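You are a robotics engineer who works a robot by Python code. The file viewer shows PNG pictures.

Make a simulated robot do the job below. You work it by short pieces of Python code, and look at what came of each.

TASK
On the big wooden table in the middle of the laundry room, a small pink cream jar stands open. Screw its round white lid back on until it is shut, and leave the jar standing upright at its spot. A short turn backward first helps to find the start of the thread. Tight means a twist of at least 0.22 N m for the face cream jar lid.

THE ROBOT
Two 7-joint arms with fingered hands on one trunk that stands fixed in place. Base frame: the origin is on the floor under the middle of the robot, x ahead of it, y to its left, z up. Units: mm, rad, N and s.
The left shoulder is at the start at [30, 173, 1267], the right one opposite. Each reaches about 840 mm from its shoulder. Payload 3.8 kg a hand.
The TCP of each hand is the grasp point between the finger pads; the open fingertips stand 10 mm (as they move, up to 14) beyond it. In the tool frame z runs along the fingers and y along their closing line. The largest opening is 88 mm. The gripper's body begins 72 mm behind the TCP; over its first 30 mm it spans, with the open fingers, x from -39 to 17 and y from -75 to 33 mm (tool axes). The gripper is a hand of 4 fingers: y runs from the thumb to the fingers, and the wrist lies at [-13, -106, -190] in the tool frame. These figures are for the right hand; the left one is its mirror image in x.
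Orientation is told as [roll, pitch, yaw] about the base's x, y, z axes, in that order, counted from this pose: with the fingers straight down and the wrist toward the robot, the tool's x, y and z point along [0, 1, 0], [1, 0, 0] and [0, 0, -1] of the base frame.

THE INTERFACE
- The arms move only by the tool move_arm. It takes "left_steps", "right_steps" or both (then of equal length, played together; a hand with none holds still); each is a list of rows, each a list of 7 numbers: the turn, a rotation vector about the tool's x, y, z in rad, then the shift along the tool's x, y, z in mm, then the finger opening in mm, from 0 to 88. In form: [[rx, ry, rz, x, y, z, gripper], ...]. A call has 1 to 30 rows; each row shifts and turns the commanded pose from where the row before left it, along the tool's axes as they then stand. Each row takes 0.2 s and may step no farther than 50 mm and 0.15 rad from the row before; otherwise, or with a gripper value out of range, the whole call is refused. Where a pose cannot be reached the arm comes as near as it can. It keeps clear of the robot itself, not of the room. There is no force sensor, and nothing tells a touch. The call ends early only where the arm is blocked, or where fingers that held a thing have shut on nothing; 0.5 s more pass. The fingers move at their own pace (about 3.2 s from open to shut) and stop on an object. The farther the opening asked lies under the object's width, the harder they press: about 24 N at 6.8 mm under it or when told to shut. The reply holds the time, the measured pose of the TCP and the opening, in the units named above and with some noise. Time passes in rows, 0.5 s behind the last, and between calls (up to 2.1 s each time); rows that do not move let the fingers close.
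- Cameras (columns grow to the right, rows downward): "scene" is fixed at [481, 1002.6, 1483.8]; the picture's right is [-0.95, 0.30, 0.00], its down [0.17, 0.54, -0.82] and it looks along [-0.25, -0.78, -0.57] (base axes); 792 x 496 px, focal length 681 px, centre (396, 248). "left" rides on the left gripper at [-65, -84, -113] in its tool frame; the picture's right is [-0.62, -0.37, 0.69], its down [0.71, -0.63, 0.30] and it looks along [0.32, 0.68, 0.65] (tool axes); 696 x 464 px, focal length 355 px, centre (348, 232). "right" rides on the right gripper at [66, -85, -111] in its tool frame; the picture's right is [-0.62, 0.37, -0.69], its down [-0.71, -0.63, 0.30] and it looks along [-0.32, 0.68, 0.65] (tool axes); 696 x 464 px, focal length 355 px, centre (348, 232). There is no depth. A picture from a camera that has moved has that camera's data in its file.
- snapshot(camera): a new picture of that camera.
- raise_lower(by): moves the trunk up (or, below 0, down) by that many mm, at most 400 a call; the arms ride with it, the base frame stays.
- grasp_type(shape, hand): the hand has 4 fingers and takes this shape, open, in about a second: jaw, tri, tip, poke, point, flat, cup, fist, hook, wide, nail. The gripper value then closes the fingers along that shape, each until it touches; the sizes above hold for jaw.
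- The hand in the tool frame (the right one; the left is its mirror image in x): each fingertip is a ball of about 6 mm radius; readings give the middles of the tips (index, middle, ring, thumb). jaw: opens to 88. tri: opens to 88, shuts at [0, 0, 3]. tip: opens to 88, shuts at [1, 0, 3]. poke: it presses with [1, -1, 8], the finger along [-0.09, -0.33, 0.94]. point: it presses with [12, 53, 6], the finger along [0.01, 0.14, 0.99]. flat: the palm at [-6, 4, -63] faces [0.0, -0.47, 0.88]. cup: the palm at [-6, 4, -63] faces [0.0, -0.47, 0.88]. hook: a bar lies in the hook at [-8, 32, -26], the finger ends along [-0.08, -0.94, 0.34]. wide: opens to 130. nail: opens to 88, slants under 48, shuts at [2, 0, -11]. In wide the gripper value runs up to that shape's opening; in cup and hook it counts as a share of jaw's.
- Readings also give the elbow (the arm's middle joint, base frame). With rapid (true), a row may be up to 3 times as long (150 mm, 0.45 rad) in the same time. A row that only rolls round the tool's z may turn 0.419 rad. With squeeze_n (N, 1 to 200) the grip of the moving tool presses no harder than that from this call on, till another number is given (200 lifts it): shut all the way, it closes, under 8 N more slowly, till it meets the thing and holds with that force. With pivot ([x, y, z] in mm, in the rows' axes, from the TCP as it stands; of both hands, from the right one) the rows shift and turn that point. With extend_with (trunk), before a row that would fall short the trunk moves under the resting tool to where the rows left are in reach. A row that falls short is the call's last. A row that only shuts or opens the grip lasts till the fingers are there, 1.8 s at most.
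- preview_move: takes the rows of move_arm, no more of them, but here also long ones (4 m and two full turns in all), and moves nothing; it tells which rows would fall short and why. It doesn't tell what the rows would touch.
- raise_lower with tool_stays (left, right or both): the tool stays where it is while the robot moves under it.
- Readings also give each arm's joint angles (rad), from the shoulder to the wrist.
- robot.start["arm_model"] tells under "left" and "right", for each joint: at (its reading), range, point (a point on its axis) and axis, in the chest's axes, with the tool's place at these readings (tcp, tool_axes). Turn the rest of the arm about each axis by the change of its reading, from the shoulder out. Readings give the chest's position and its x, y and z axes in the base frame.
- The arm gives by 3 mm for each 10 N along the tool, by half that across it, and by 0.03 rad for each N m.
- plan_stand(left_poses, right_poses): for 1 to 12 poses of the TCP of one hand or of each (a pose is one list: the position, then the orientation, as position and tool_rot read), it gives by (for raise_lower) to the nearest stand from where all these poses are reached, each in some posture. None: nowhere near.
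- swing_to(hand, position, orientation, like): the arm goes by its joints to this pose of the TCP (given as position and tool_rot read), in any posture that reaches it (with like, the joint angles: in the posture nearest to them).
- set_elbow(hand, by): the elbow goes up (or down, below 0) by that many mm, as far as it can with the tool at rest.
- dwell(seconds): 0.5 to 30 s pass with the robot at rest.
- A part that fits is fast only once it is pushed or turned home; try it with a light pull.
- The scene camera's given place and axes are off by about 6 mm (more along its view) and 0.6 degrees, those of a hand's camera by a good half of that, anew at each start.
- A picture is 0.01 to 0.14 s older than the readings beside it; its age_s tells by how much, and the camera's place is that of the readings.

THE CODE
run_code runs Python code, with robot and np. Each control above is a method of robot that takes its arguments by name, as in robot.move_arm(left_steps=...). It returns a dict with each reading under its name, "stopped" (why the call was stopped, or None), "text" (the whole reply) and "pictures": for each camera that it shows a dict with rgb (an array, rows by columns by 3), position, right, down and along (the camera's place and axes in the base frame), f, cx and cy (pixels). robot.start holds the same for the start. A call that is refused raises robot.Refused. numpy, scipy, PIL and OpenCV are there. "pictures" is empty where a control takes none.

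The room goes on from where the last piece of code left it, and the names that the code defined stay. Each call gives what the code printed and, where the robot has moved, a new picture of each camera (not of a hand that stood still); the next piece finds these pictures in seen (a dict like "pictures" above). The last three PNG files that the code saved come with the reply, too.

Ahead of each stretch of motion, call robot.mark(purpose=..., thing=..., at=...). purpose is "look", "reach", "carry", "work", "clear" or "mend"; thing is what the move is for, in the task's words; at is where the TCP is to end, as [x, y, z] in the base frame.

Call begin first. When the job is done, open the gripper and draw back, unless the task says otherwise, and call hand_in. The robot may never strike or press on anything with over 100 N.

Request:
begin()

```text
The code runs in /workdir/runs/start0.
time_s: 0.0
left_position: [337.8, 363.4, 1155.6]
left_tool_rot: [0.0, 0.0, 0.0]
left_opening: 87.5
left_shape: jaw
left_fingertips: [[-5.1, 48.9, 2.2], [8.0, 50.3, 3.0], [22.8, 50.2, 0.1], [0.4, -50.4, 0.5]]
left_joint angles: [0.113, -0.056, -0.55, 2.382, 0.922, 0.166, -1.658]
left_elbow: [39.3, 303.6, 1563.6]
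right_position: [566.5, 1.6, 1138.3]
right_tool_rot: [0.001, -0.001, 0.0]
right_opening: 87.4
right_shape: jaw
right_fingertips: [[4.5, 48.8, 2.2], [-8.8, 50.3, 2.7], [-23.0, 50.0, -0.6], [-0.1, -50.6, 1.0]]
right_joint angles: [-0.396, 0.757, -0.019, 1.696, -1.307, 0.508, 1.401]
right_elbow: [261.3, -155.2, 1500.3]
trunk travel left (down, up): [-274.0, 316.0]
chest position: [0.4, 1.3, 1266.0]
chest axes: [[1.0, 0.0, -0.0002], [0.0, 1.0, -0.0001], [0.0002, 0.0001, 1.0]]
at 0 s; pictures: scene, right, left
```

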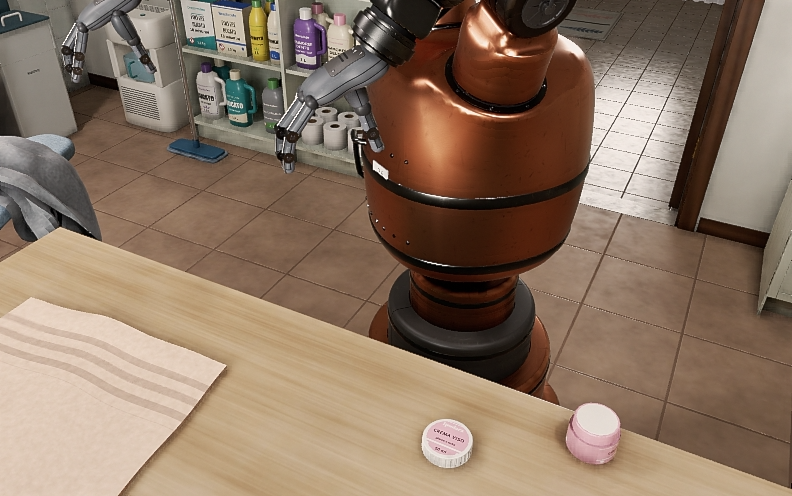

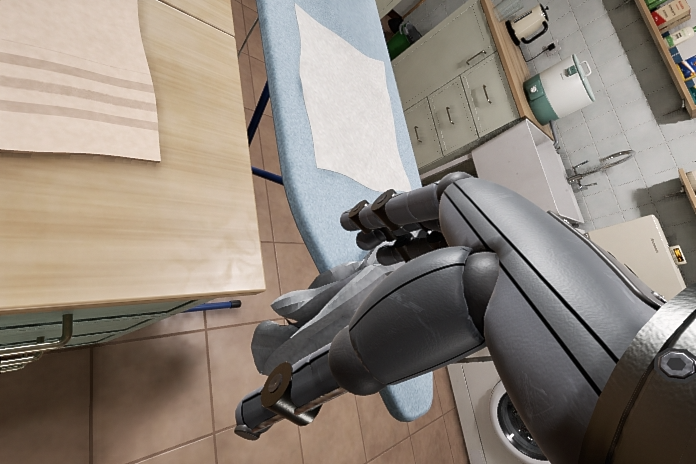

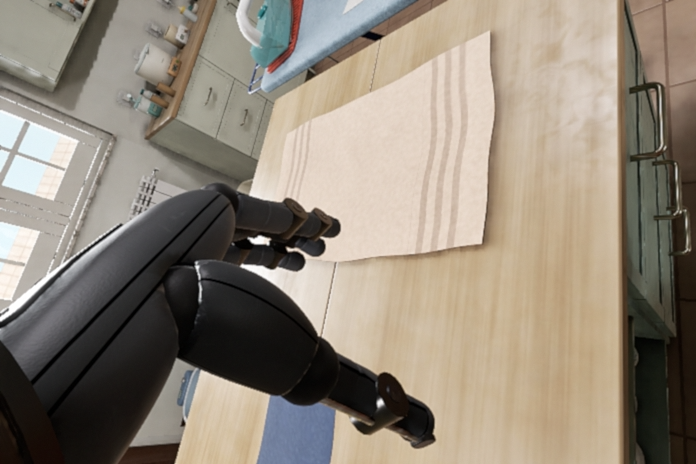

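```python
from PIL import Image
import json
S=robot.start
print(S.keys())
for k,p in S['pictures'].items():
    print(k,{a:(np.round(b,4).tolist() if a!='rgb' else b.shape) for a,b in p.items()})
print(S['arm_model'])
im=Image.fromarray(S['pictures']['scene']['rgb'])
im.crop((400,380,660,496)).resize((1560,696),Image.LANCZOS).save('z.png')
im.resize((1584,992),Image.LANCZOS).save('s.png')
print([a for a in dir(robot) if not a.startswith('_')])
```

```text
dict_keys(['stopped', 'text', 'time_s', 'left_position', 'left_tool_rot', 'left_opening', 'left_shape', 'left_fingertips', 'left_joint angles', 'left_elbow', 'right_position', 'right_tool_rot', 'right_opening', 'right_shape', 'right_fingertips', 'right_joint angles', 'right_elbow', 'trunk travel left (down, up)', 'chest position', 'chest axes', 'pictures', 'arm_model'])
scene {'position': [481.0, 1002.6, 1483.8], 'right': [-0.9527, 0.3038, 0.0], 'down': [0.1724, 0.5406, -0.8234], 'along': [-0.2501, -0.7845, -0.5674], 'f': 681.4, 'cx': 396.0, 'cy': 248.0, 'age_s': 0.045, 'rgb': (496, 792, 3)}
right {'position': [480.6, 67.6, 1248.8], 'right': [0.3678, -0.6203, 0.6928], 'down': [-0.6303, -0.7141, -0.3046], 'along': [0.6836, -0.3246, -0.6536], 'f': 355.0, 'cx': 348.0, 'cy': 232.0, 'age_s': 0.054, 'rgb': (464, 696, 3)}
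left {'position': [253.4, 296.5, 1267.1], 'right': [-0.3667, -0.6197, -0.6938], 'down': [-0.6309, 0.7138, -0.304], 'along': [0.6837, 0.3262, -0.6528], 'f': 355.0, 'cx': 348.0, 'cy': 232.0, 'age_s': 0.024, 'rgb': (464, 696, 3)}
{'left': {'at': [0.11345, -0.05637, -0.54943, 2.38307, 0.92188, 0.16616, -1.65771], 'range': [[-2.25147, 2.25147], [-1.46608, 2.05949], [-2.56563, 2.56563], [0.03491, 2.56563], [-2.86234, 2.86234], [-2.00713, 2.00713], [-3.00197, 3.00197]], 'point': [[29.7, 119.1, -148.3], [29.7, 173.3, 0.3], [24.3, 205.8, 91.2], [39.5, 302.8, 297.5], [113.8, 342.0, 240.4], [231.6, 375.4, 79.2], [273.8, 375.4, 23.3]], 'axis': [[-0.0002, 0.3428, 0.9394], [-0.1131, 0.9334, -0.3406], [0.0563, -0.3363, -0.9401], [-0.6145, 0.7304, -0.298], [-0.5821, -0.1648, 0.7962], [-0.7956, -0.0867, -0.5996], [-0.6019, -0.0001, 0.7986]], 'slides': [False, False, False, False, False, False, False], 'tcp': [337.6, 362.8, -110.6], 'tool_axes': [[0.0, 1.0, 0.0001], [1.0, 0.0, 0.0001], [0.0001, 0.0001, -1.0]]}, 'right': {'at': [-0.39671, 0.75835, -0.01868, 1.69716, -1.30725, 0.50772, 1.40132], 'range': [[-2.25147, 2.25147], [-1.46608, 2.05949], [-2.56563, 2.56563], [0.03491, 2.56563], [-2.86234, 2.86234], [-2.00713, 2.00713], [-3.00197, 3.00197]], 'point': [[29.7, -119.3, -148.3], [29.7, -173.6, 0.3], [91.0, -173.5, 75.0], [258.2, -156.2, 229.8], [339.8, -108.4, 192.8], [459.6, -11.5, 61.6], [501.7, -11.5, 5.7]], 'axis': [[0.0002, 0.343, -0.9394], [-0.3865, 0.8664, 0.3163], [0.6341, 0.0006, 0.7733], [-0.3739, 0.8756, 0.3059], [0.5915, 0.4792, -0.6485], [-0.7871, 0.1687, -0.5933], [0.602, 0.0, -0.7985]], 'slides': [False, False, False, False, False, False, False], 'tcp': [565.5, 1.1, -128.2], 'tool_axes': [[0.0, 1.0, 0.0], [1.0, 0.0, 0.0002], [0.0002, 0.0, -1.0]]}}
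['Refused', 'start']
at 0 s; pictures: z.png, s.png
```

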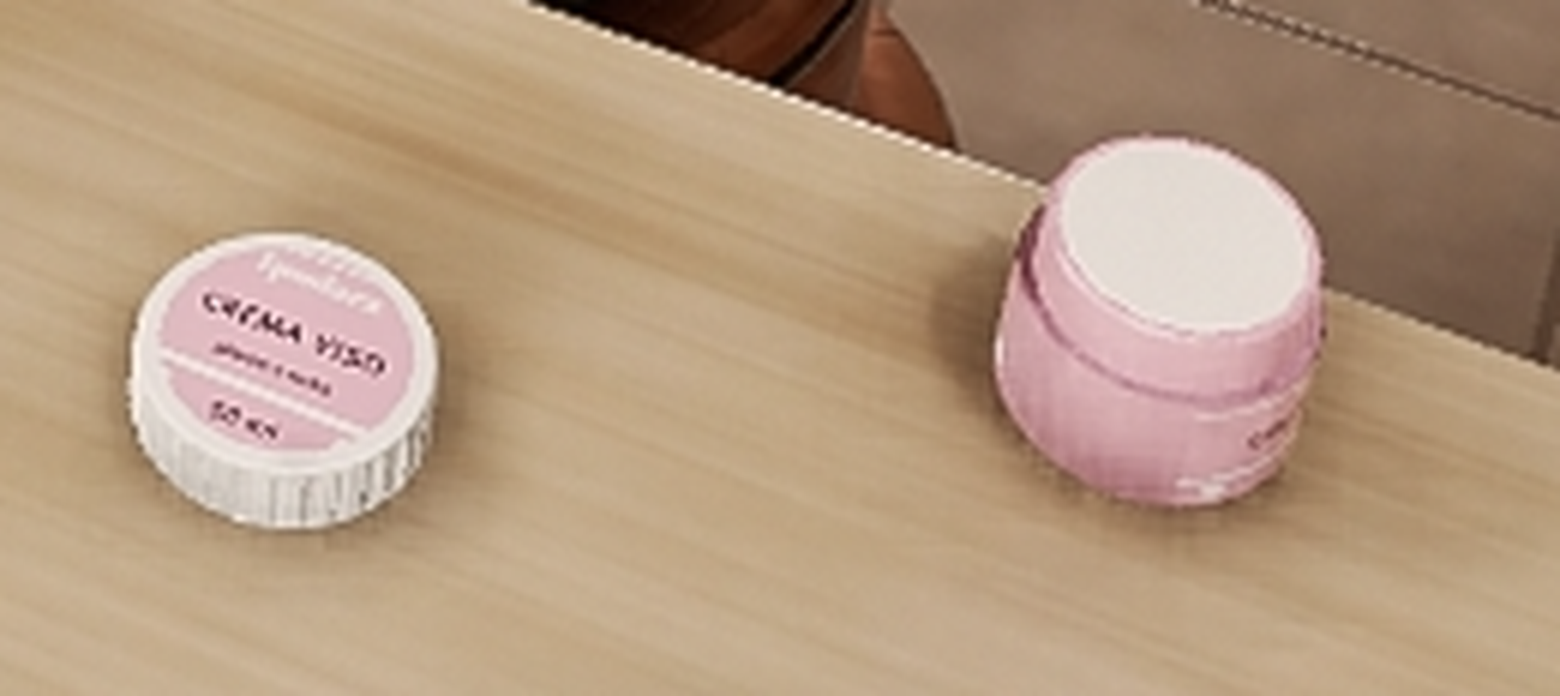

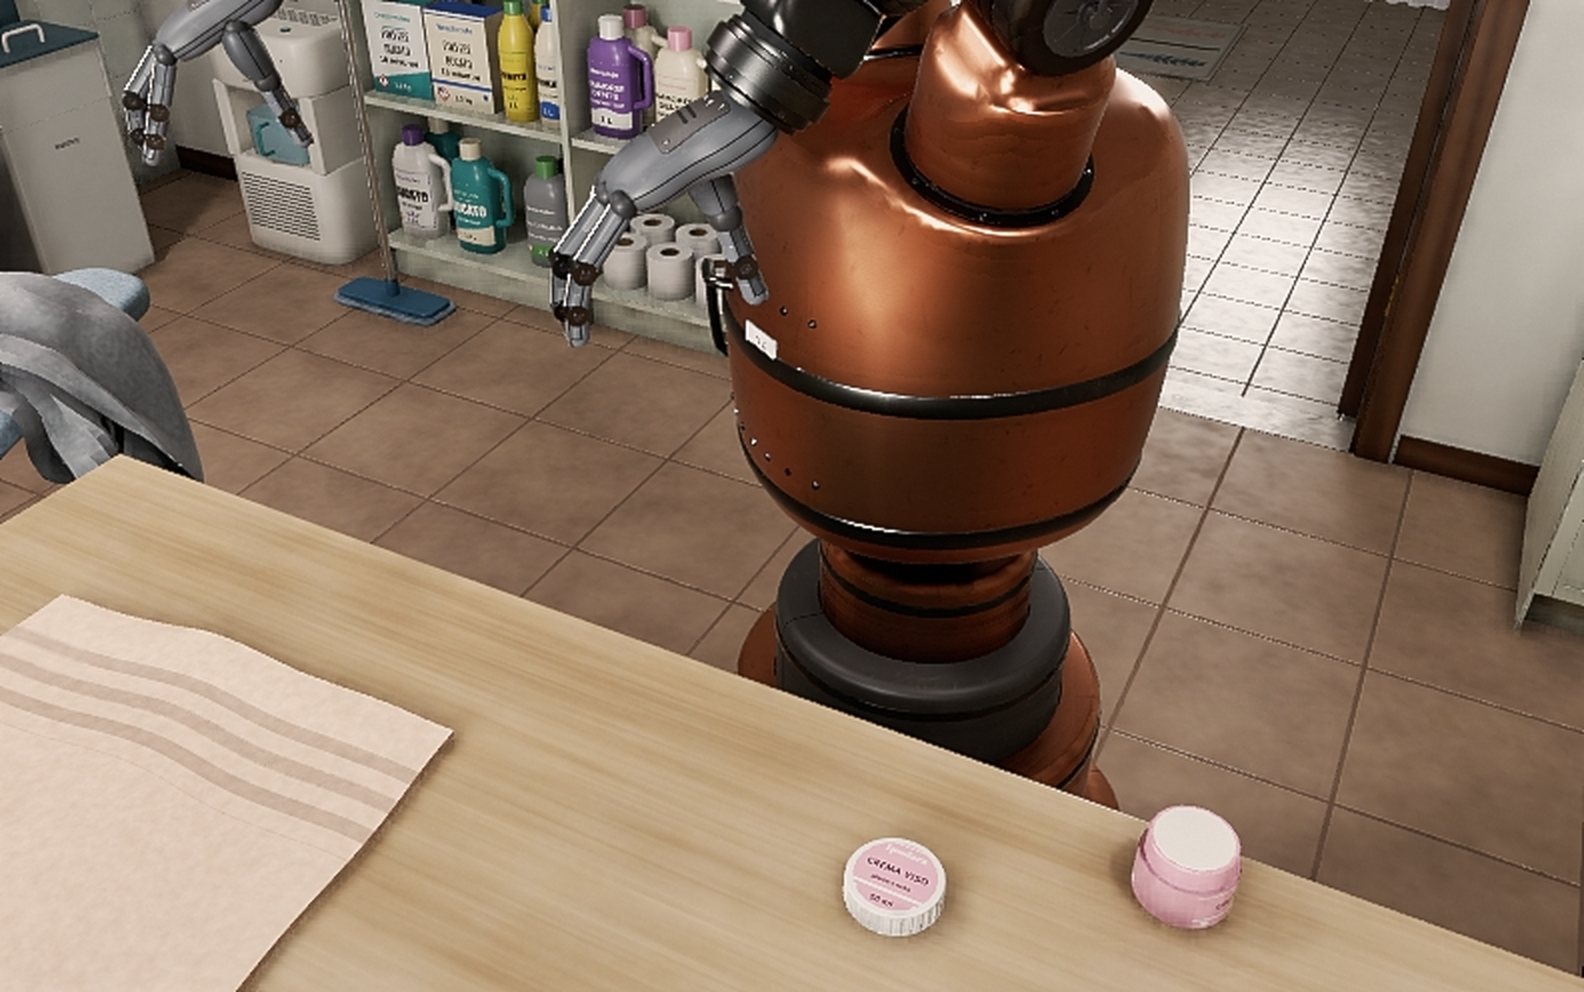

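```python
def ray(p,u,v):
    d=np.array(p['along'])+np.array(p['right'])*(u-p['cx'])/p['f']+np.array(p['down'])*(v-p['cy'])/p['f']
    return np.array(p['position'],float),d/np.linalg.norm(d)
def tri(obs):
    A=np.zeros((3,3));b=np.zeros(3)
    rs=[ray(*o) for o in obs]
    for o,d in rs:
        M=np.eye(3)-np.outer(d,d);A+=M;b+=M@o
    x=np.linalg.solve(A,b)
    return x,[np.linalg.norm(np.cross(x-o,d)) for o,d in rs]
def onz(p,u,v,z):
    o,d=ray(p,u,v);return o+d*(z-o[2])/d[2]
def proj(p,X):
    X=np.array(X,float)-np.array(p['position'])
    z=X@np.array(p['along'])
    return np.stack([p['cx']+p['f']*(X@np.array(p['right']))/z,p['cy']+p['f']*(X@np.array(p['down']))/z],-1)
P0=S['pictures'];sc=P0['scene']
print(tri([(sc,226.5,366.5),(P0['left'],482.5,244)]))
print(tri([(sc,31,297.5),(P0['left'],490.5,31),(P0['right'],160.5,161)]))
print(tri([(P0['left'],490.5,31),(P0['right'],160.5,161)]))
print(tri([(sc,61,227.5),(P0['right'],265,290)]))
for z in (850,870,890,900):
    print(z,onz(sc,447.5,438,z+18),onz(sc,597.5,419,z+45),onz(sc,780,491,z),onz(sc,61,227.5,z))
```

```text
(array([488.72971439, 343.85332141, 866.4042168 ]), [np.float64(8.274263462150223), np.float64(8.274263462150307)])
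(array([735.17241549, 122.92625143, 866.11750512]), [np.float64(13.86067153265363), np.float64(6.3775938528655445), np.float64(8.258092167719438)])
(array([724.34819705, 125.01064976, 867.89991269]), [np.float64(0.8160810621769415), np.float64(0.8160810621767244)])
(array([711.61147902, -66.32336854, 866.86363433]), [np.float64(11.093798711299746), np.float64(11.093798711299723)])
850 [269.26764853 530.66455132 868.        ] [109.35570515 577.37793736 895.        ] [-53.03743532 693.07056784 850.        ] [ 729.89779669 -107.16185608  850.        ]
870 [276.14430821 545.99210731 888.        ] [121.97949233 591.82162155 915.        ] [-36.18551246 702.83798444 870.        ] [722.04365353 -72.14254853 870.        ]
890 [283.02096788 561.31966329 908.        ] [134.60327952 606.26530575 935.        ] [-19.33358961 712.60540104 890.        ] [714.18951037 -37.12324099 890.        ]
900 [286.45929772 568.98344128 918.        ] [140.91517312 613.48714784 945.        ] [-10.90762818 717.48910935 900.        ] [710.2624388  -19.61358722 900.        ]
at 0 s; pictures: none, as the robot has not moved
```

```python
def snap(cam,n=1):
    ps=[robot.snapshot(camera=cam)['pictures'][cam] for _ in range(n)]
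    p=dict(ps[-1]); p['rgb']=np.mean([q['rgb'].astype(float) for q in ps],0)
    for k in ('position','right','down','along'): p[k]=np.mean([q[k] for q in ps],0)
    return p
def crop(p,box,s,name,pts=None,curves=None):
    from PIL import ImageDraw
    im=Image.fromarray(np.clip(p['rgb'],0,255).astype(np.uint8)).crop(box).resize(((box[2]-box[0])*s,(box[3]-box[1])*s),Image.BICUBIC)
    d=ImageDraw.Draw(im)
    if pts is not None:
        for u,v in pts:
            x,y=(u-box[0])*s,(v-box[1])*s; d.ellipse((x-3,y-3,x+3,y+3),outline=(255,0,0),width=2)
    if curves is not None:
        for c in curves:
            for u,v in c:
                x,y=(u-box[0])*s,(v-box[1])*s; d.ellipse((x-1,y-1,x+1,y+1),fill=(0,160,255))
    if name: im.save(name)
    return im
sc0=snap('scene',6); l0=snap('left',3); r0=snap('right',3)
r=robot.snapshot(camera='scene'); print(r['text'])
from scipy.spatial.transform import Rotation as Rot
R0=np.array([[0,1,0],[1,0,0],[0,0,-1.]]).T
def rpy2R(rpy): return Rot.from_euler('xyz',rpy).as_matrix()@R0
def R2rpy(R): return Rot.from_matrix(R@R0.T).as_euler('xyz')
def tips(r,h): return np.array(r[h+'_position'])+np.array(r[h+'_fingertips'])@rpy2R(r[h+'_tool_rot']).T
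crop(sc0,(260,60,420,190),8,'a.png',proj(sc0,tips(S,'left')))
crop(sc0,(45,0,175,95),8,'b.png',proj(sc0,tips(S,'right')))
crop(sc0,(410,395,635,480),7,'c.png')
for pose in ([120,590,885,0.9,0,0.3],[120,590,885,0,-0.9,1.5],[275,545,877,0,0,1.2],[400,350,885,0,0,1.0]):
    try: print(pose,robot.plan_stand(right_poses=[pose])['text'])
    except Exception as e: print(e)
```

```text
taken
[120, 590, 885, 0.9, 0, 0.3] by: None
[120, 590, 885, 0, -0.9, 1.5] by: -200.0
[275, 545, 877, 0, 0, 1.2] by: None
[400, 350, 885, 0, 0, 1.0] by: -200.0
at 0 s; pictures: scene, a.png, b.png, c.png
```

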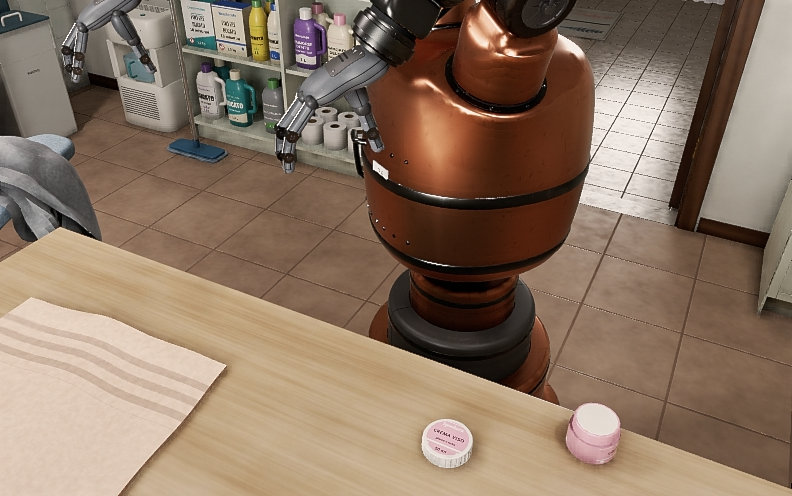

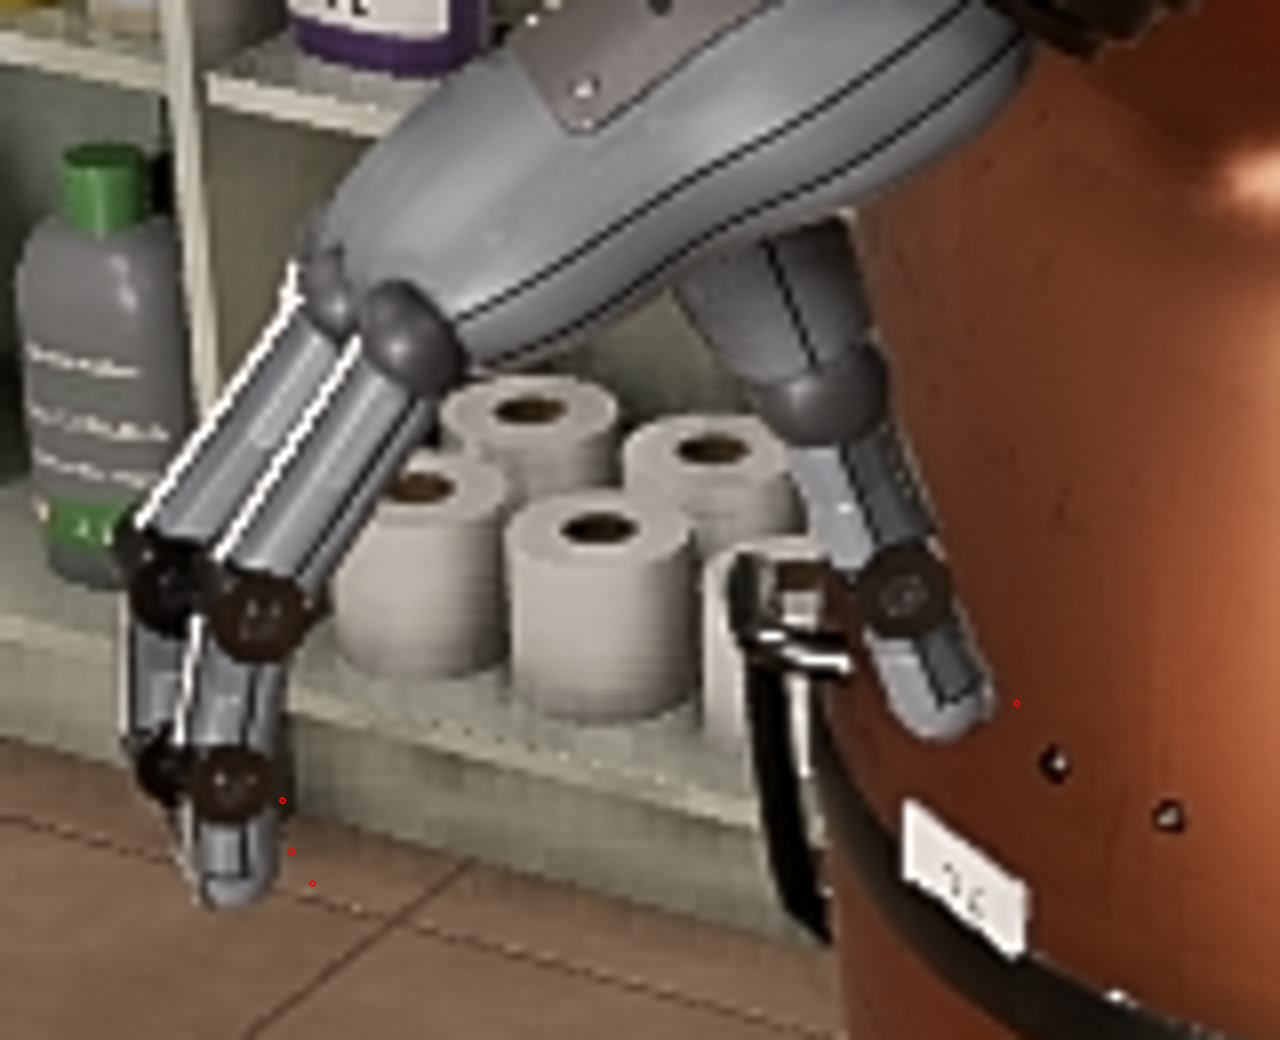

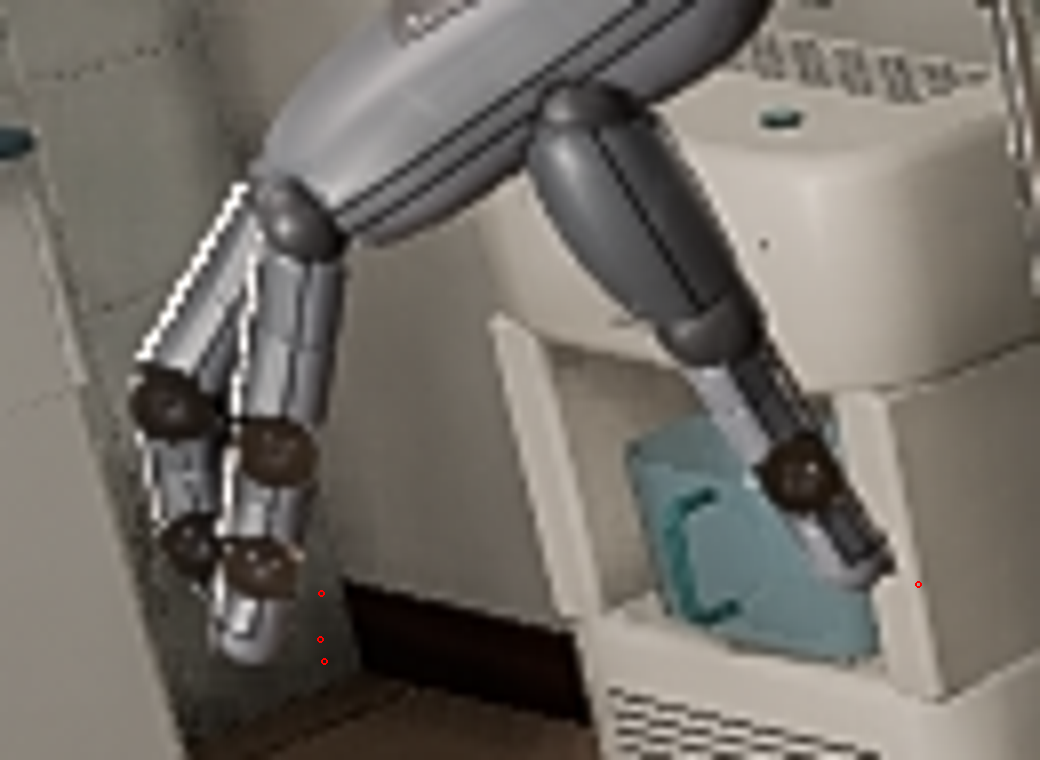

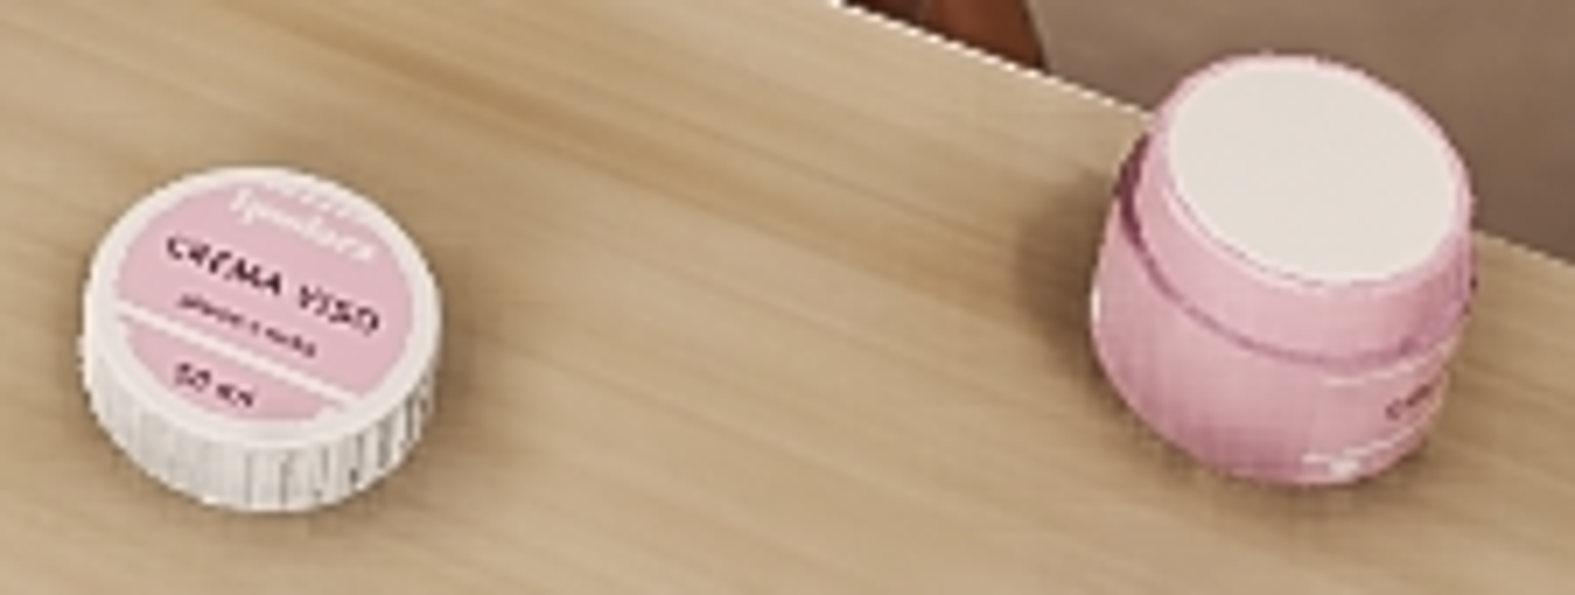

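```python
ims=[crop(sc0,(206,346,246,386),10,None),crop(l0,(462,224,502,264),10,None),crop(sc0,(11,277,51,317),10,None),crop(l0,(470,11,510,51),10,None),
     crop(r0,(140,141,180,181),10,None),crop(sc0,(41,207,81,247),10,None),crop(r0,(245,270,285,310),10,None)]
W=Image.new('RGB',(1600,800))
for i,m in enumerate(ims): W.paste(m,((i%4)*400,(i//4)*400))
W.save('a.png')
crop(l0,(200,170,470,464),4,'b.png',proj(l0,tips(S,'left')))
crop(r0,(210,170,480,464),4,'c.png',proj(r0,tips(S,'right')))
```

```text
at 0 s; pictures: a.png, b.png, c.png
```

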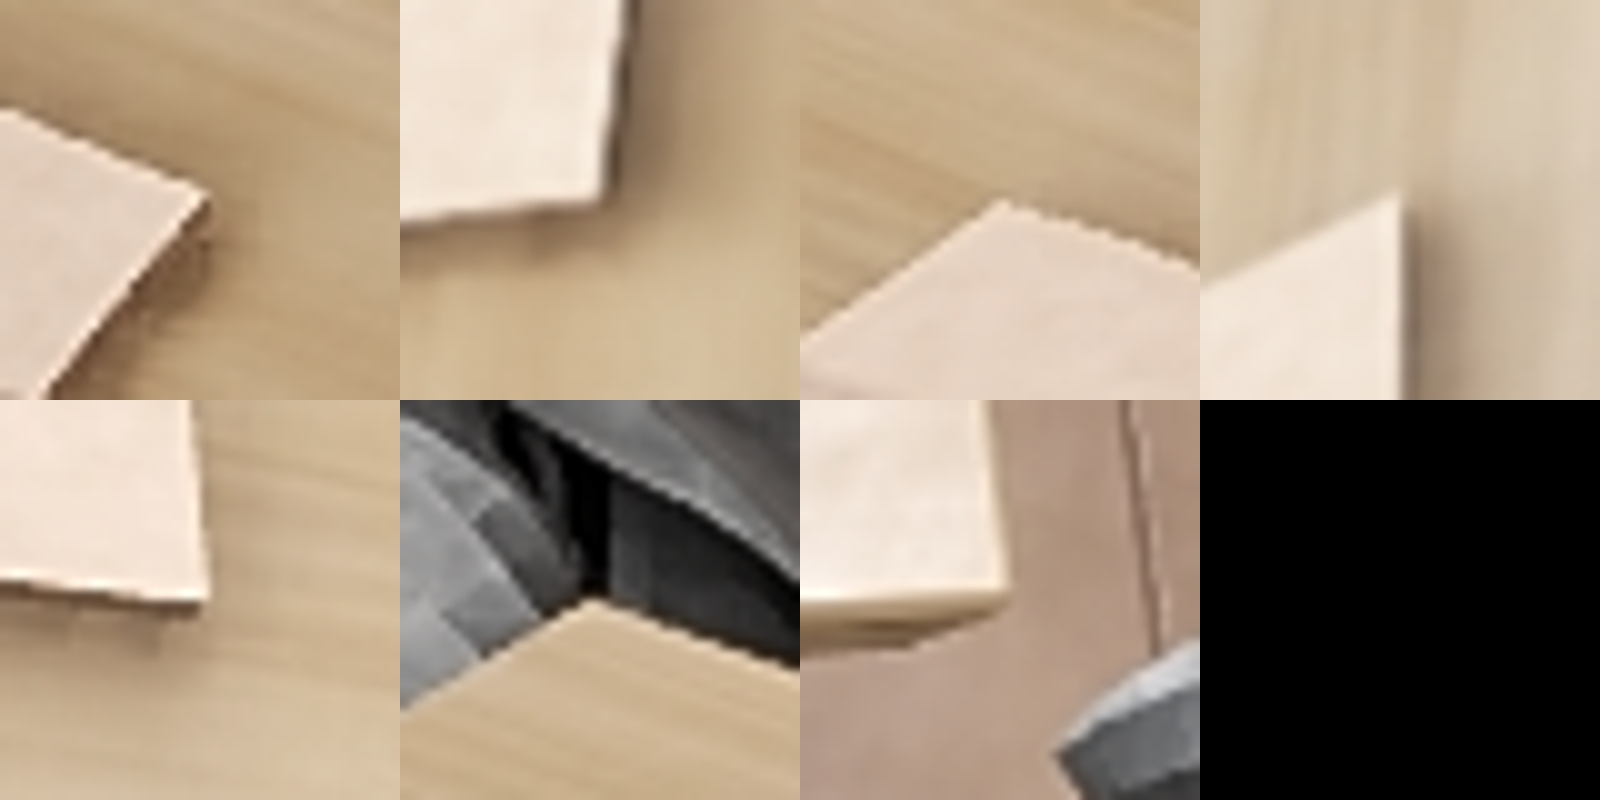

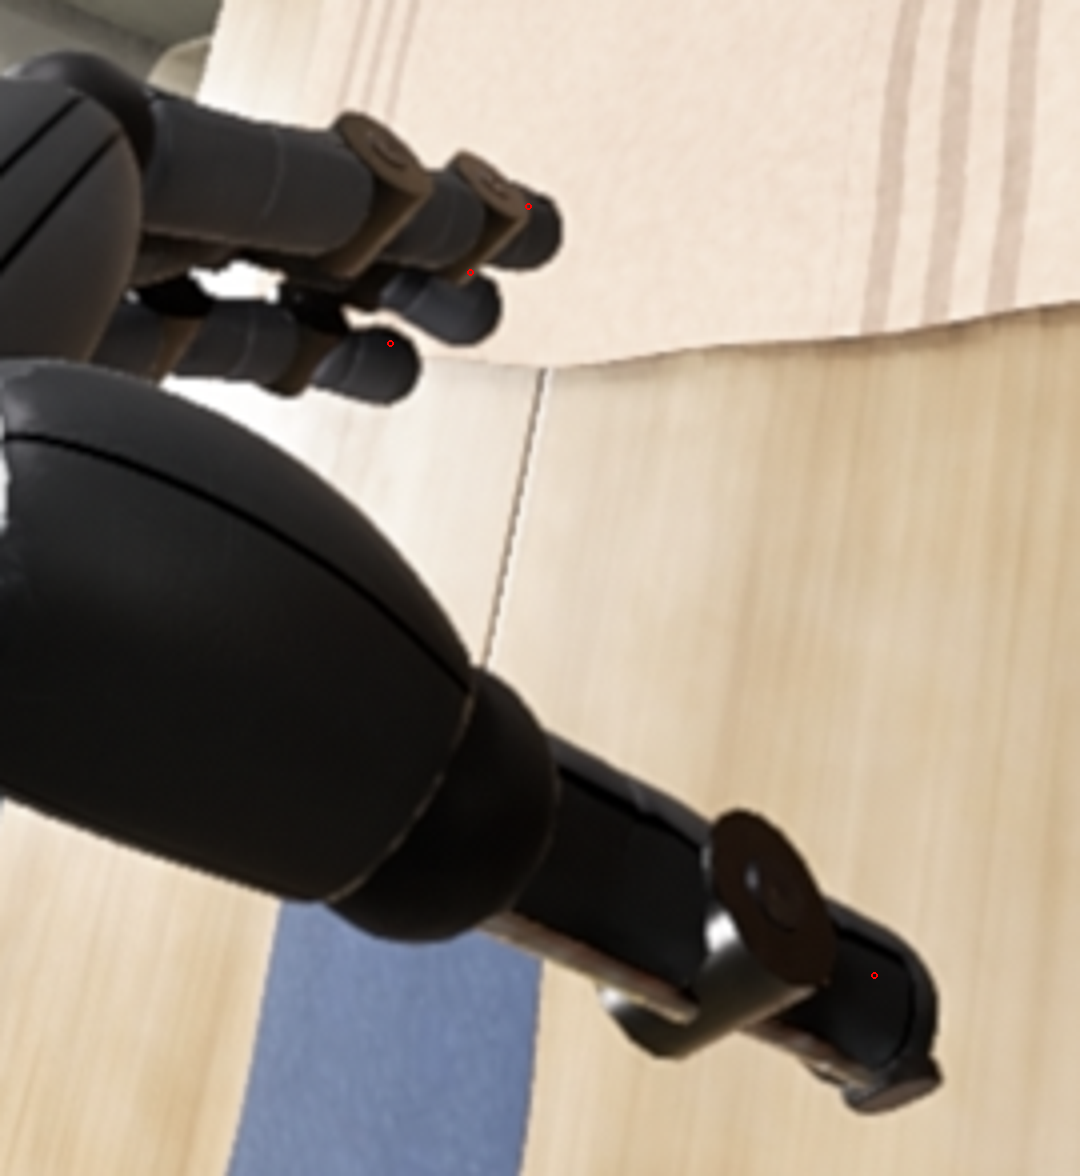

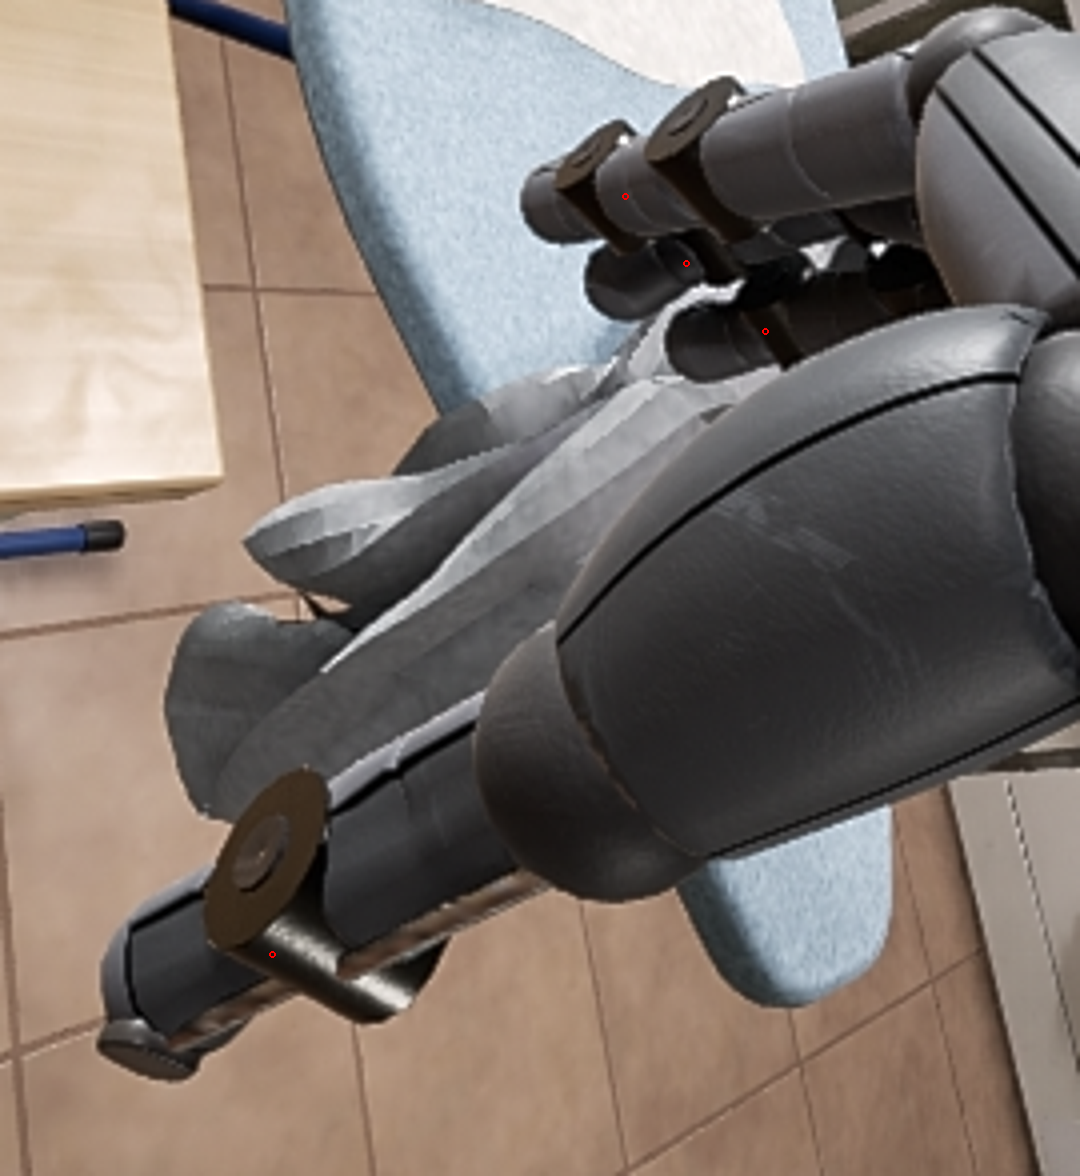

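```python
from scipy.optimize import least_squares
from scipy import ndimage as ndi
def corr(p,c):
    A=np.array([p['right'],p['down'],p['along']]).T
    U,_,Vt=np.linalg.svd(A);A=U@Vt
    B=A@Rot.from_rotvec(c[3:6]).as_matrix()
    q=dict(p);q['position']=np.array(p['position'])+A@c[:3];q['right'],q['down'],q['along']=B.T
    return q
def z2(box,s,pts): return np.array(pts,float)/s+np.array(box)
# known-point observations: (cam, picture, X, uv, sigma)
KN=[]
for X,uv,sg in zip(tips(S,'left'),z2((200,170),4,[(524,231),(464,308),(385,366),(868,1000)]),(1.5,1.5,1.5,3)): KN.append(('left',P0['left'],X,uv,sg))
for X,uv,sg in zip(tips(S,'right'),z2((210,170),4,[(558,205),(621,282),(700,342),(172,975)]),(1.5,1.5,1.5,3)): KN.append(('right',P0['right'],X,uv,sg))
tl,tr=tips(S,'left'),tips(S,'right')
for X,uv in ((tl[2],(288.75,168.5)),(tl[3],(377.1,146.9)),(tr[0],(75.6,79)),(tr[3],(151.2,69.75))): KN.append(('scene',sc0,X,np.array(uv),1.0))
PT={'t1':[('scene',sc0,(227.2,365.2)),('left',l0,(482.5,244))],
    't2':[('scene',sc0,(31.2,297)),('left',l0,(490.3,29.8)),('right',r0,(161,161.2))],
    'tc':[('scene',sc0,(60.3,226.6)),('right',r0,(265.5,289.5))]}
CI={'scene':0,'left':1,'right':2}
PRI=np.array([4,4,7,.007,.007,.007]+[2.5,2.5,3.5,.004,.004,.004]*2)
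def res(x):
    C=x[:18].reshape(3,6);r=[x[:18]/PRI]
    for c,p,X,uv,sg in KN: r.append((proj(corr(p,C[CI[c]]),X)-uv)/sg)
    for i,k in enumerate(PT):
        for c,p,uv in PT[k]: r.append((proj(corr(p,C[CI[c]]),x[18+3*i:21+3*i])-uv)/0.7)
    return np.concatenate(r)
x0=np.concatenate([np.zeros(18)]+[tri([(p,*uv) for c,p,uv in PT[k]])[0] for k in PT])
sol=least_squares(res,x0,x_scale='jac');C=sol.x[:18].reshape(3,6)
np.set_printoptions(precision=3,suppress=True,linewidth=160)
print(C,sol.x[18:].reshape(-1,3),sol.fun)
scC=corr(sc0,C[0])
def circ(c,r,n=60,a0=0,a1=2*np.pi):
    a=np.linspace(a0,a1,n);return np.array(c)+r*np.stack([np.cos(a),np.sin(a),0*a],1)
def fitc(p,uvs,z):
    X=np.array([onz(p,u,v,z) for u,v in uvs])[:,:2]
    s=least_squares(lambda q:np.linalg.norm(X-q[:2],axis=1)-q[2],[*X.mean(0),25]);return s.x,np.std(s.fun)
lidtop=z2((410,395),7,[(265,167),(88,305),(441,305),(265,445),(140,207),(390,207),(140,405),(390,405)])
jartop=z2((410,395),7,[(1285,52),(1152,150),(1473,200),(1340,295),(1190,82),(1420,100),(1215,250),(1440,265)])
for zt in (860,865):
    print(zt,fitc(scC,lidtop,zt+17),fitc(scC,jartop,zt+47))
```

```text
[[ 4.887 -0.301  0.461 -0.002  0.008 -0.004]
 [ 1.171 -3.195 -0.575  0.001 -0.004 -0.003]
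 [ 7.842 -1.829  0.391 -0.002  0.004 -0.003]] [[482.525 343.814 868.01 ]
 [733.601 119.902 866.993]
 [709.794 -72.481 863.474]] [ 1.222 -0.075  0.066 -0.321  1.147 -0.629  0.468 -1.278 -0.164  0.271 -0.899 -0.633  3.137 -0.732  0.112 -0.54   0.903 -0.697  0.15   0.235  0.524 -1.795
  0.439  0.226 -0.45   1.137  0.475  0.468  0.341 -1.362  0.425  0.042 -0.124 -0.064  0.122  0.04   0.443 -0.364  0.233  0.232 -0.454  0.27  -0.017 -0.008
  0.006  0.017  0.048 -0.025 -0.778 -0.025 -0.061  0.588 -0.121 -0.052 -0.084  0.067]
860 (array([261.239, 542.964,  28.02 ]), np.float64(0.7031751866587853)) (array([105.993, 591.102,  24.412]), np.float64(0.47320525227312293))
865 (array([263.01 , 546.759,  27.789]), np.float64(0.6973809309340988)) (array([109.202, 594.678,  24.201]), np.float64(0.46910316871933677))
at 0 s; pictures: none, as the robot has not moved
```

```python
zt=864
cv=[proj(scC,circ([262.7,546,zt+17],27.6)),proj(scC,circ([262.7,546,zt],27.6)),proj(scC,circ([108.6,594,zt+47],24.2)),proj(scC,circ([108.6,594,zt+32],26.8)),proj(scC,circ([108.6,594,zt],26.8))]
crop(scC,(410,395,635,480),7,'c.png',curves=cv)
def sideR(psi,al,roll=0):
    z=np.array([np.cos(psi)*np.cos(al),np.sin(psi)*np.cos(al),-np.sin(al)])
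    y=np.array([np.sin(psi),-np.cos(psi),0]);x=np.cross(y,z)
    return np.array([x,y,z]).T@Rot.from_rotvec([0,0,roll]).as_matrix()
import time
t=time.time()
for al in (15,25,35,45):
    out=[]
    for psi in (90,105,120,135,150):
        R=sideR(np.radians(psi),np.radians(al))
        out.append(robot.plan_stand(right_poses=[[109,594,884,*R2rpy(R).tolist()]])['by'])
    print(al,out,time.time()-t)
```

```text
15 [None, -200.0, -200.0, None, None] 0.9543271064758301
25 [None, None, -200.0, -200.0, None] 1.8963513374328613
35 [None, None, None, None, None] 2.865817070007324
45 [None, None, None, None, None] 3.8114752769470215
at 0 s; pictures: scene, c.png
```

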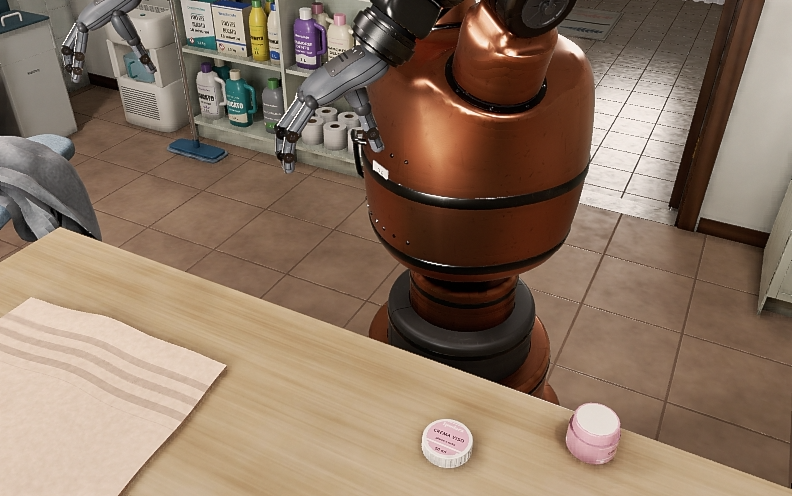

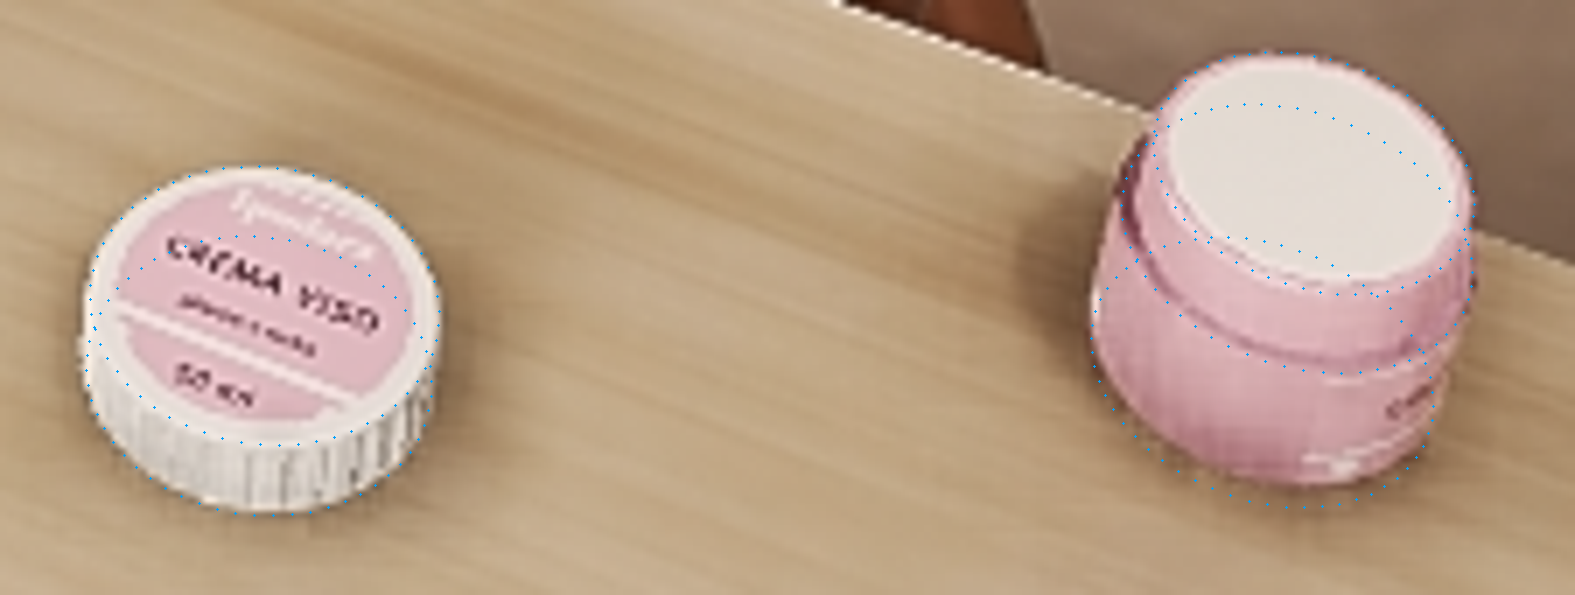

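```python
AM=S['arm_model']
def fk(h,q,cz=1266.0):
    m=AM[h];R=np.eye(3);t=np.zeros(3);pts=[]
    for i in range(7):
        p=np.array(m['point'][i]);a=np.array(m['axis'][i]);a/=np.linalg.norm(a)
        pts.append(R@p+t)
        Ri=Rot.from_rotvec(a*(q[i]-m['at'][i])).as_matrix()
        t=R@(p-Ri@p)+t;R=R@Ri
    o=np.array([0.4,0.8,cz])
    return R@np.array(m['tcp'])+t+o,R@np.array(m['tool_axes']).T,np.array(pts)+o
t=time.time()
for al in (10,20,30):
  for psi in (110,120,130,140):
    R=sideR(np.radians(psi),np.radians(al));out=[]
    for xy in ((200,570),(150,585),(109,594),(80,594),(50,594),(20,594),(109,570),(109,545),(109,610),(109,625)):
        out.append(robot.plan_stand(right_poses=[[*xy,884,*R2rpy(R).tolist()]])['by'])
    print(al,psi,out,round(time.time()-t))
```

```text
10 110 [-200.0, -200.0, -200.0, -200.0, None, None, -200.0, -200.0, None, None] 2
10 120 [-200.0, -200.0, -200.0, -200.0, -200.0, None, -200.0, -200.0, None, None] 4
10 130 [None, -200.0, -200.0, -200.0, -200.0, -200.0, -200.0, -200.0, None, None] 6
10 140 [None, None, None, None, None, None, -200.0, -200.0, None, None] 7
20 110 [-200.0, -200.0, -200.0, -200.0, None, None, -200.0, -200.0, None, None] 9
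20 120 [-200.0, -200.0, -200.0, -200.0, -200.0, -200.0, -200.0, -200.0, -200.0, None] 11
20 130 [-200.0, -200.0, -200.0, -200.0, -200.0, -200.0, -200.0, -200.0, None, None] 13
20 140 [None, None, None, None, -200.0, None, -200.0, -200.0, None, None] 15
30 110 [-200.0, None, None, None, None, None, -200.0, -200.0, None, None] 17
30 120 [-200.0, -200.0, -200.0, None, None, None, -200.0, -200.0, None, None] 19
30 130 [-200.0, -200.0, -200.0, None, None, None, -200.0, -200.0, None, None] 22
30 140 [None, None, None, None, -200.0, -200.0, -200.0, -200.0, None, None] 23
at 0 s; pictures: scene
```

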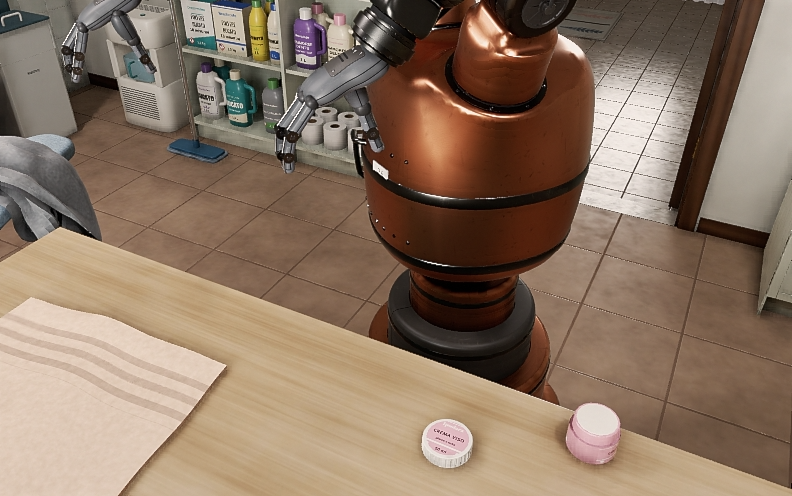

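```python
def ik(h,P,R,q0,cz,wq=0.5,extra=None,m=0.03):
    rg=np.array(AM[h]['range']);lo,hi=rg[:,0]+m,rg[:,1]-m
    q0=np.clip(q0,lo+1e-4,hi-1e-4)
    def f(q):
        p,r,pts=fk(h,q,cz)
        e=[p-P,300*Rot.from_matrix(r@R.T).as_rotvec(),wq*(q-q0)]
        if extra: e.append(extra(q,pts))
        return np.concatenate(e)
    s=least_squares(f,q0,bounds=(lo,hi),max_nfev=60)
    return s.x,np.linalg.norm(s.fun[:6])
def segd(A,B):
    t=np.linspace(0,1,12)[:,None]
    a=np.concatenate([A[i]*(1-t)+A[i+1]*t for i in range(len(A)-1)]);b=np.concatenate([B[i]*(1-t)+B[i+1]*t for i in range(len(B)-1)])
    return np.linalg.norm(a[:,None]-b[None],axis=2).min()
qL0=np.array(S['left_joint angles']);qR0=np.array(S['right_joint angles'])
for cz in (1066,1000):
  Lp=fk('left',qL0,cz)[2][:3]
  for al in (10,20):
    for psi in (115,130):
        R=sideR(np.radians(psi),np.radians(al))
        q,e=ik('right',np.array([109,594,884]),R,np.array([-1.2,1.2,0.5,0.9,-1,0.3,0]),cz,0.1,lambda q,pts:[0.05*(250-segd(pts[1:],Lp))])
        pts=fk('right',q,cz)[2]
        print(cz,al,psi,round(e,1),q,pts[3],round(segd(pts[1:],Lp)))
```

```text
1066 10 115 0.3 [-0.903  2.029  1.076  1.009 -0.204 -0.66   0.251] [ 179.862  107.269 1000.485] 147
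1066 10 130 0.3 [-0.848  2.029  1.077  0.902 -0.629 -0.289  0.589] [192.797  99.244 997.605] 166
1066 20 115 0.3 [-0.889  2.029  1.201  1.033  0.093 -0.663 -0.215] [ 182.91   106.434 1004.044] 149
1066 20 130 0.2 [-0.836  2.015  1.185  0.941  0.175 -0.273 -0.377] [ 196.908   98.507 1004.944] 170
1000 10 115 0.2 [-0.837  2.012  1.289  1.126 -0.057 -0.687 -0.093] [197.094  99.413 943.645] 160
1000 10 130 0.2 [-0.791  1.974  1.241  1.031 -0.086 -0.282 -0.061] [211.542  91.435 950.756] 183
1000 20 115 0.2 [-0.854  2.009  1.398  1.118  0.218 -0.743 -0.496] [193.639 102.617 949.335] 156
1000 20 130 0.2 [-0.823  1.901  1.227  1.035  0.475 -0.344 -0.629] [210.164  95.771 974.926] 182
at 0 s; pictures: none, as the robot has not moved
```

```python
from scipy.interpolate import CubicSpline, PchipInterpolator
from scipy.spatial.transform import Slerp
def downR(phi): return rpy2R([0,0,np.radians(phi)])
CMD={'left':[np.array([337.9,363.5,1155.5]),downR(0),88.],'right':[np.array([566.2,1.7,1138.1]),downR(0),88.]}
def rows_from(h,poses,start=None):
    p,R,g=start or CMD[h];rows=[]
    for P,Q,G in poses:
        rows.append([*Rot.from_matrix(R.T@Q).as_rotvec().tolist(),*(R.T@(P-p)).tolist(),float(G)]);p,R=P,Q
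    return rows
def bez(ctrl,s):
    c=[np.array(a,float) for a in ctrl]
    while len(c)>1: c=[a*(1-s)+b*s for a,b in zip(c[:-1],c[1:])]
    return c[0]
def ease(n,a=0.25):
    t=(np.arange(n)+.5)/n;v=np.minimum(1,np.minimum(t,1-t)/a);s=np.cumsum(v);return s/s[-1]
def path(h,P,R=None,g=None,via=(),n=None,start=None,vmax=40,wmax=0.13):
    p0,R_0,g0=start or CMD[h];R=R_0 if R is None else R;g=g0 if g is None else g
    rv=Rot.from_matrix(R@R_0.T).as_rotvec();ctrl=[p0,*via,P]
    for N in ([n] if n else range(2,31)):
        s=ease(N);ps=[bez(ctrl,a) for a in s]
        if np.linalg.norm(np.diff([p0]+ps,axis=0),axis=1).max()<=vmax and np.diff(np.r_[0,s]).max()*np.linalg.norm(rv)<=wmax: break
    return [(p,Rot.from_rotvec(rv*a).as_matrix()@R_0,g) for p,a in zip(ps,s)]
M=np.array([390,390,960.])
for psi in (90,110):
    Rr=sideR(np.radians(psi),0)
    ps=path('right',M-Rr[:,2]*80,Rr);ps+=path('right',M,start=ps[-1])
    print(len(ps),robot.preview_move(right_steps=rows_from('right',ps))['text'])
base=[(np.array([109,594,1000.]),downR(20),70),(np.array([109,594,905.]),downR(20),70),(np.array([109,594,960.]),downR(20),70),(M+[0,0,25],downR(20),70),(M+[0,0,70],downR(20),70),(np.array([263,546,930.]),downR(110),70),(np.array([263,546,878.]),downR(110),70),(M+[0,0,60],downR(140),70),(M+[0,0,25],downR(140),70)]
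r=robot.preview_move(left_steps=rows_from('left',base+[(M+[0,0,25],downR(a),70) for a in range(150,290,10)]));print(r)
r=robot.preview_move(left_steps=rows_from('left',base+[(M+[0,0,25],downR(a),70) for a in range(120,-250,-20)]));print(r['text'])
```

```text
19 every row is in reach
right fingertips at the last pose, as now bent (base frame): [[439.0, 392.0, 965.0], [440.0, 393.0, 951.0], [440.0, 390.0, 937.0], [340.0, 391.0, 960.0]]
19 every row is in reach
right fingertips at the last pose, as now bent (base frame): [[435.0, 408.0, 965.0], [435.0, 409.0, 951.0], [437.0, 407.0, 937.0], [342.0, 373.0, 960.0]]
{'stopped': None, 'text': 'every row is in reach\nleft fingertips at the last pose, as now bent (base frame): [[393.0, 340.0, 984.0], [407.0, 342.0, 983.0], [421.0, 344.0, 986.0], [381.0, 439.0, 985.0]]', 'every row is in reach': '', 'left fingertips at the last pose, as now bent (base frame)': [[393.0, 340.0, 984.0], [407.0, 342.0, 983.0], [421.0, 344.0, 986.0], [381.0, 439.0, 985.0]], 'pictures': {}}
every row is in reach
left fingertips at the last pose, as now bent (base frame): [[370.0, 434.0, 984.0], [357.0, 428.0, 983.0], [345.0, 421.0, 986.0], [415.0, 346.0, 985.0]]
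at 0 s; pictures: scene
```

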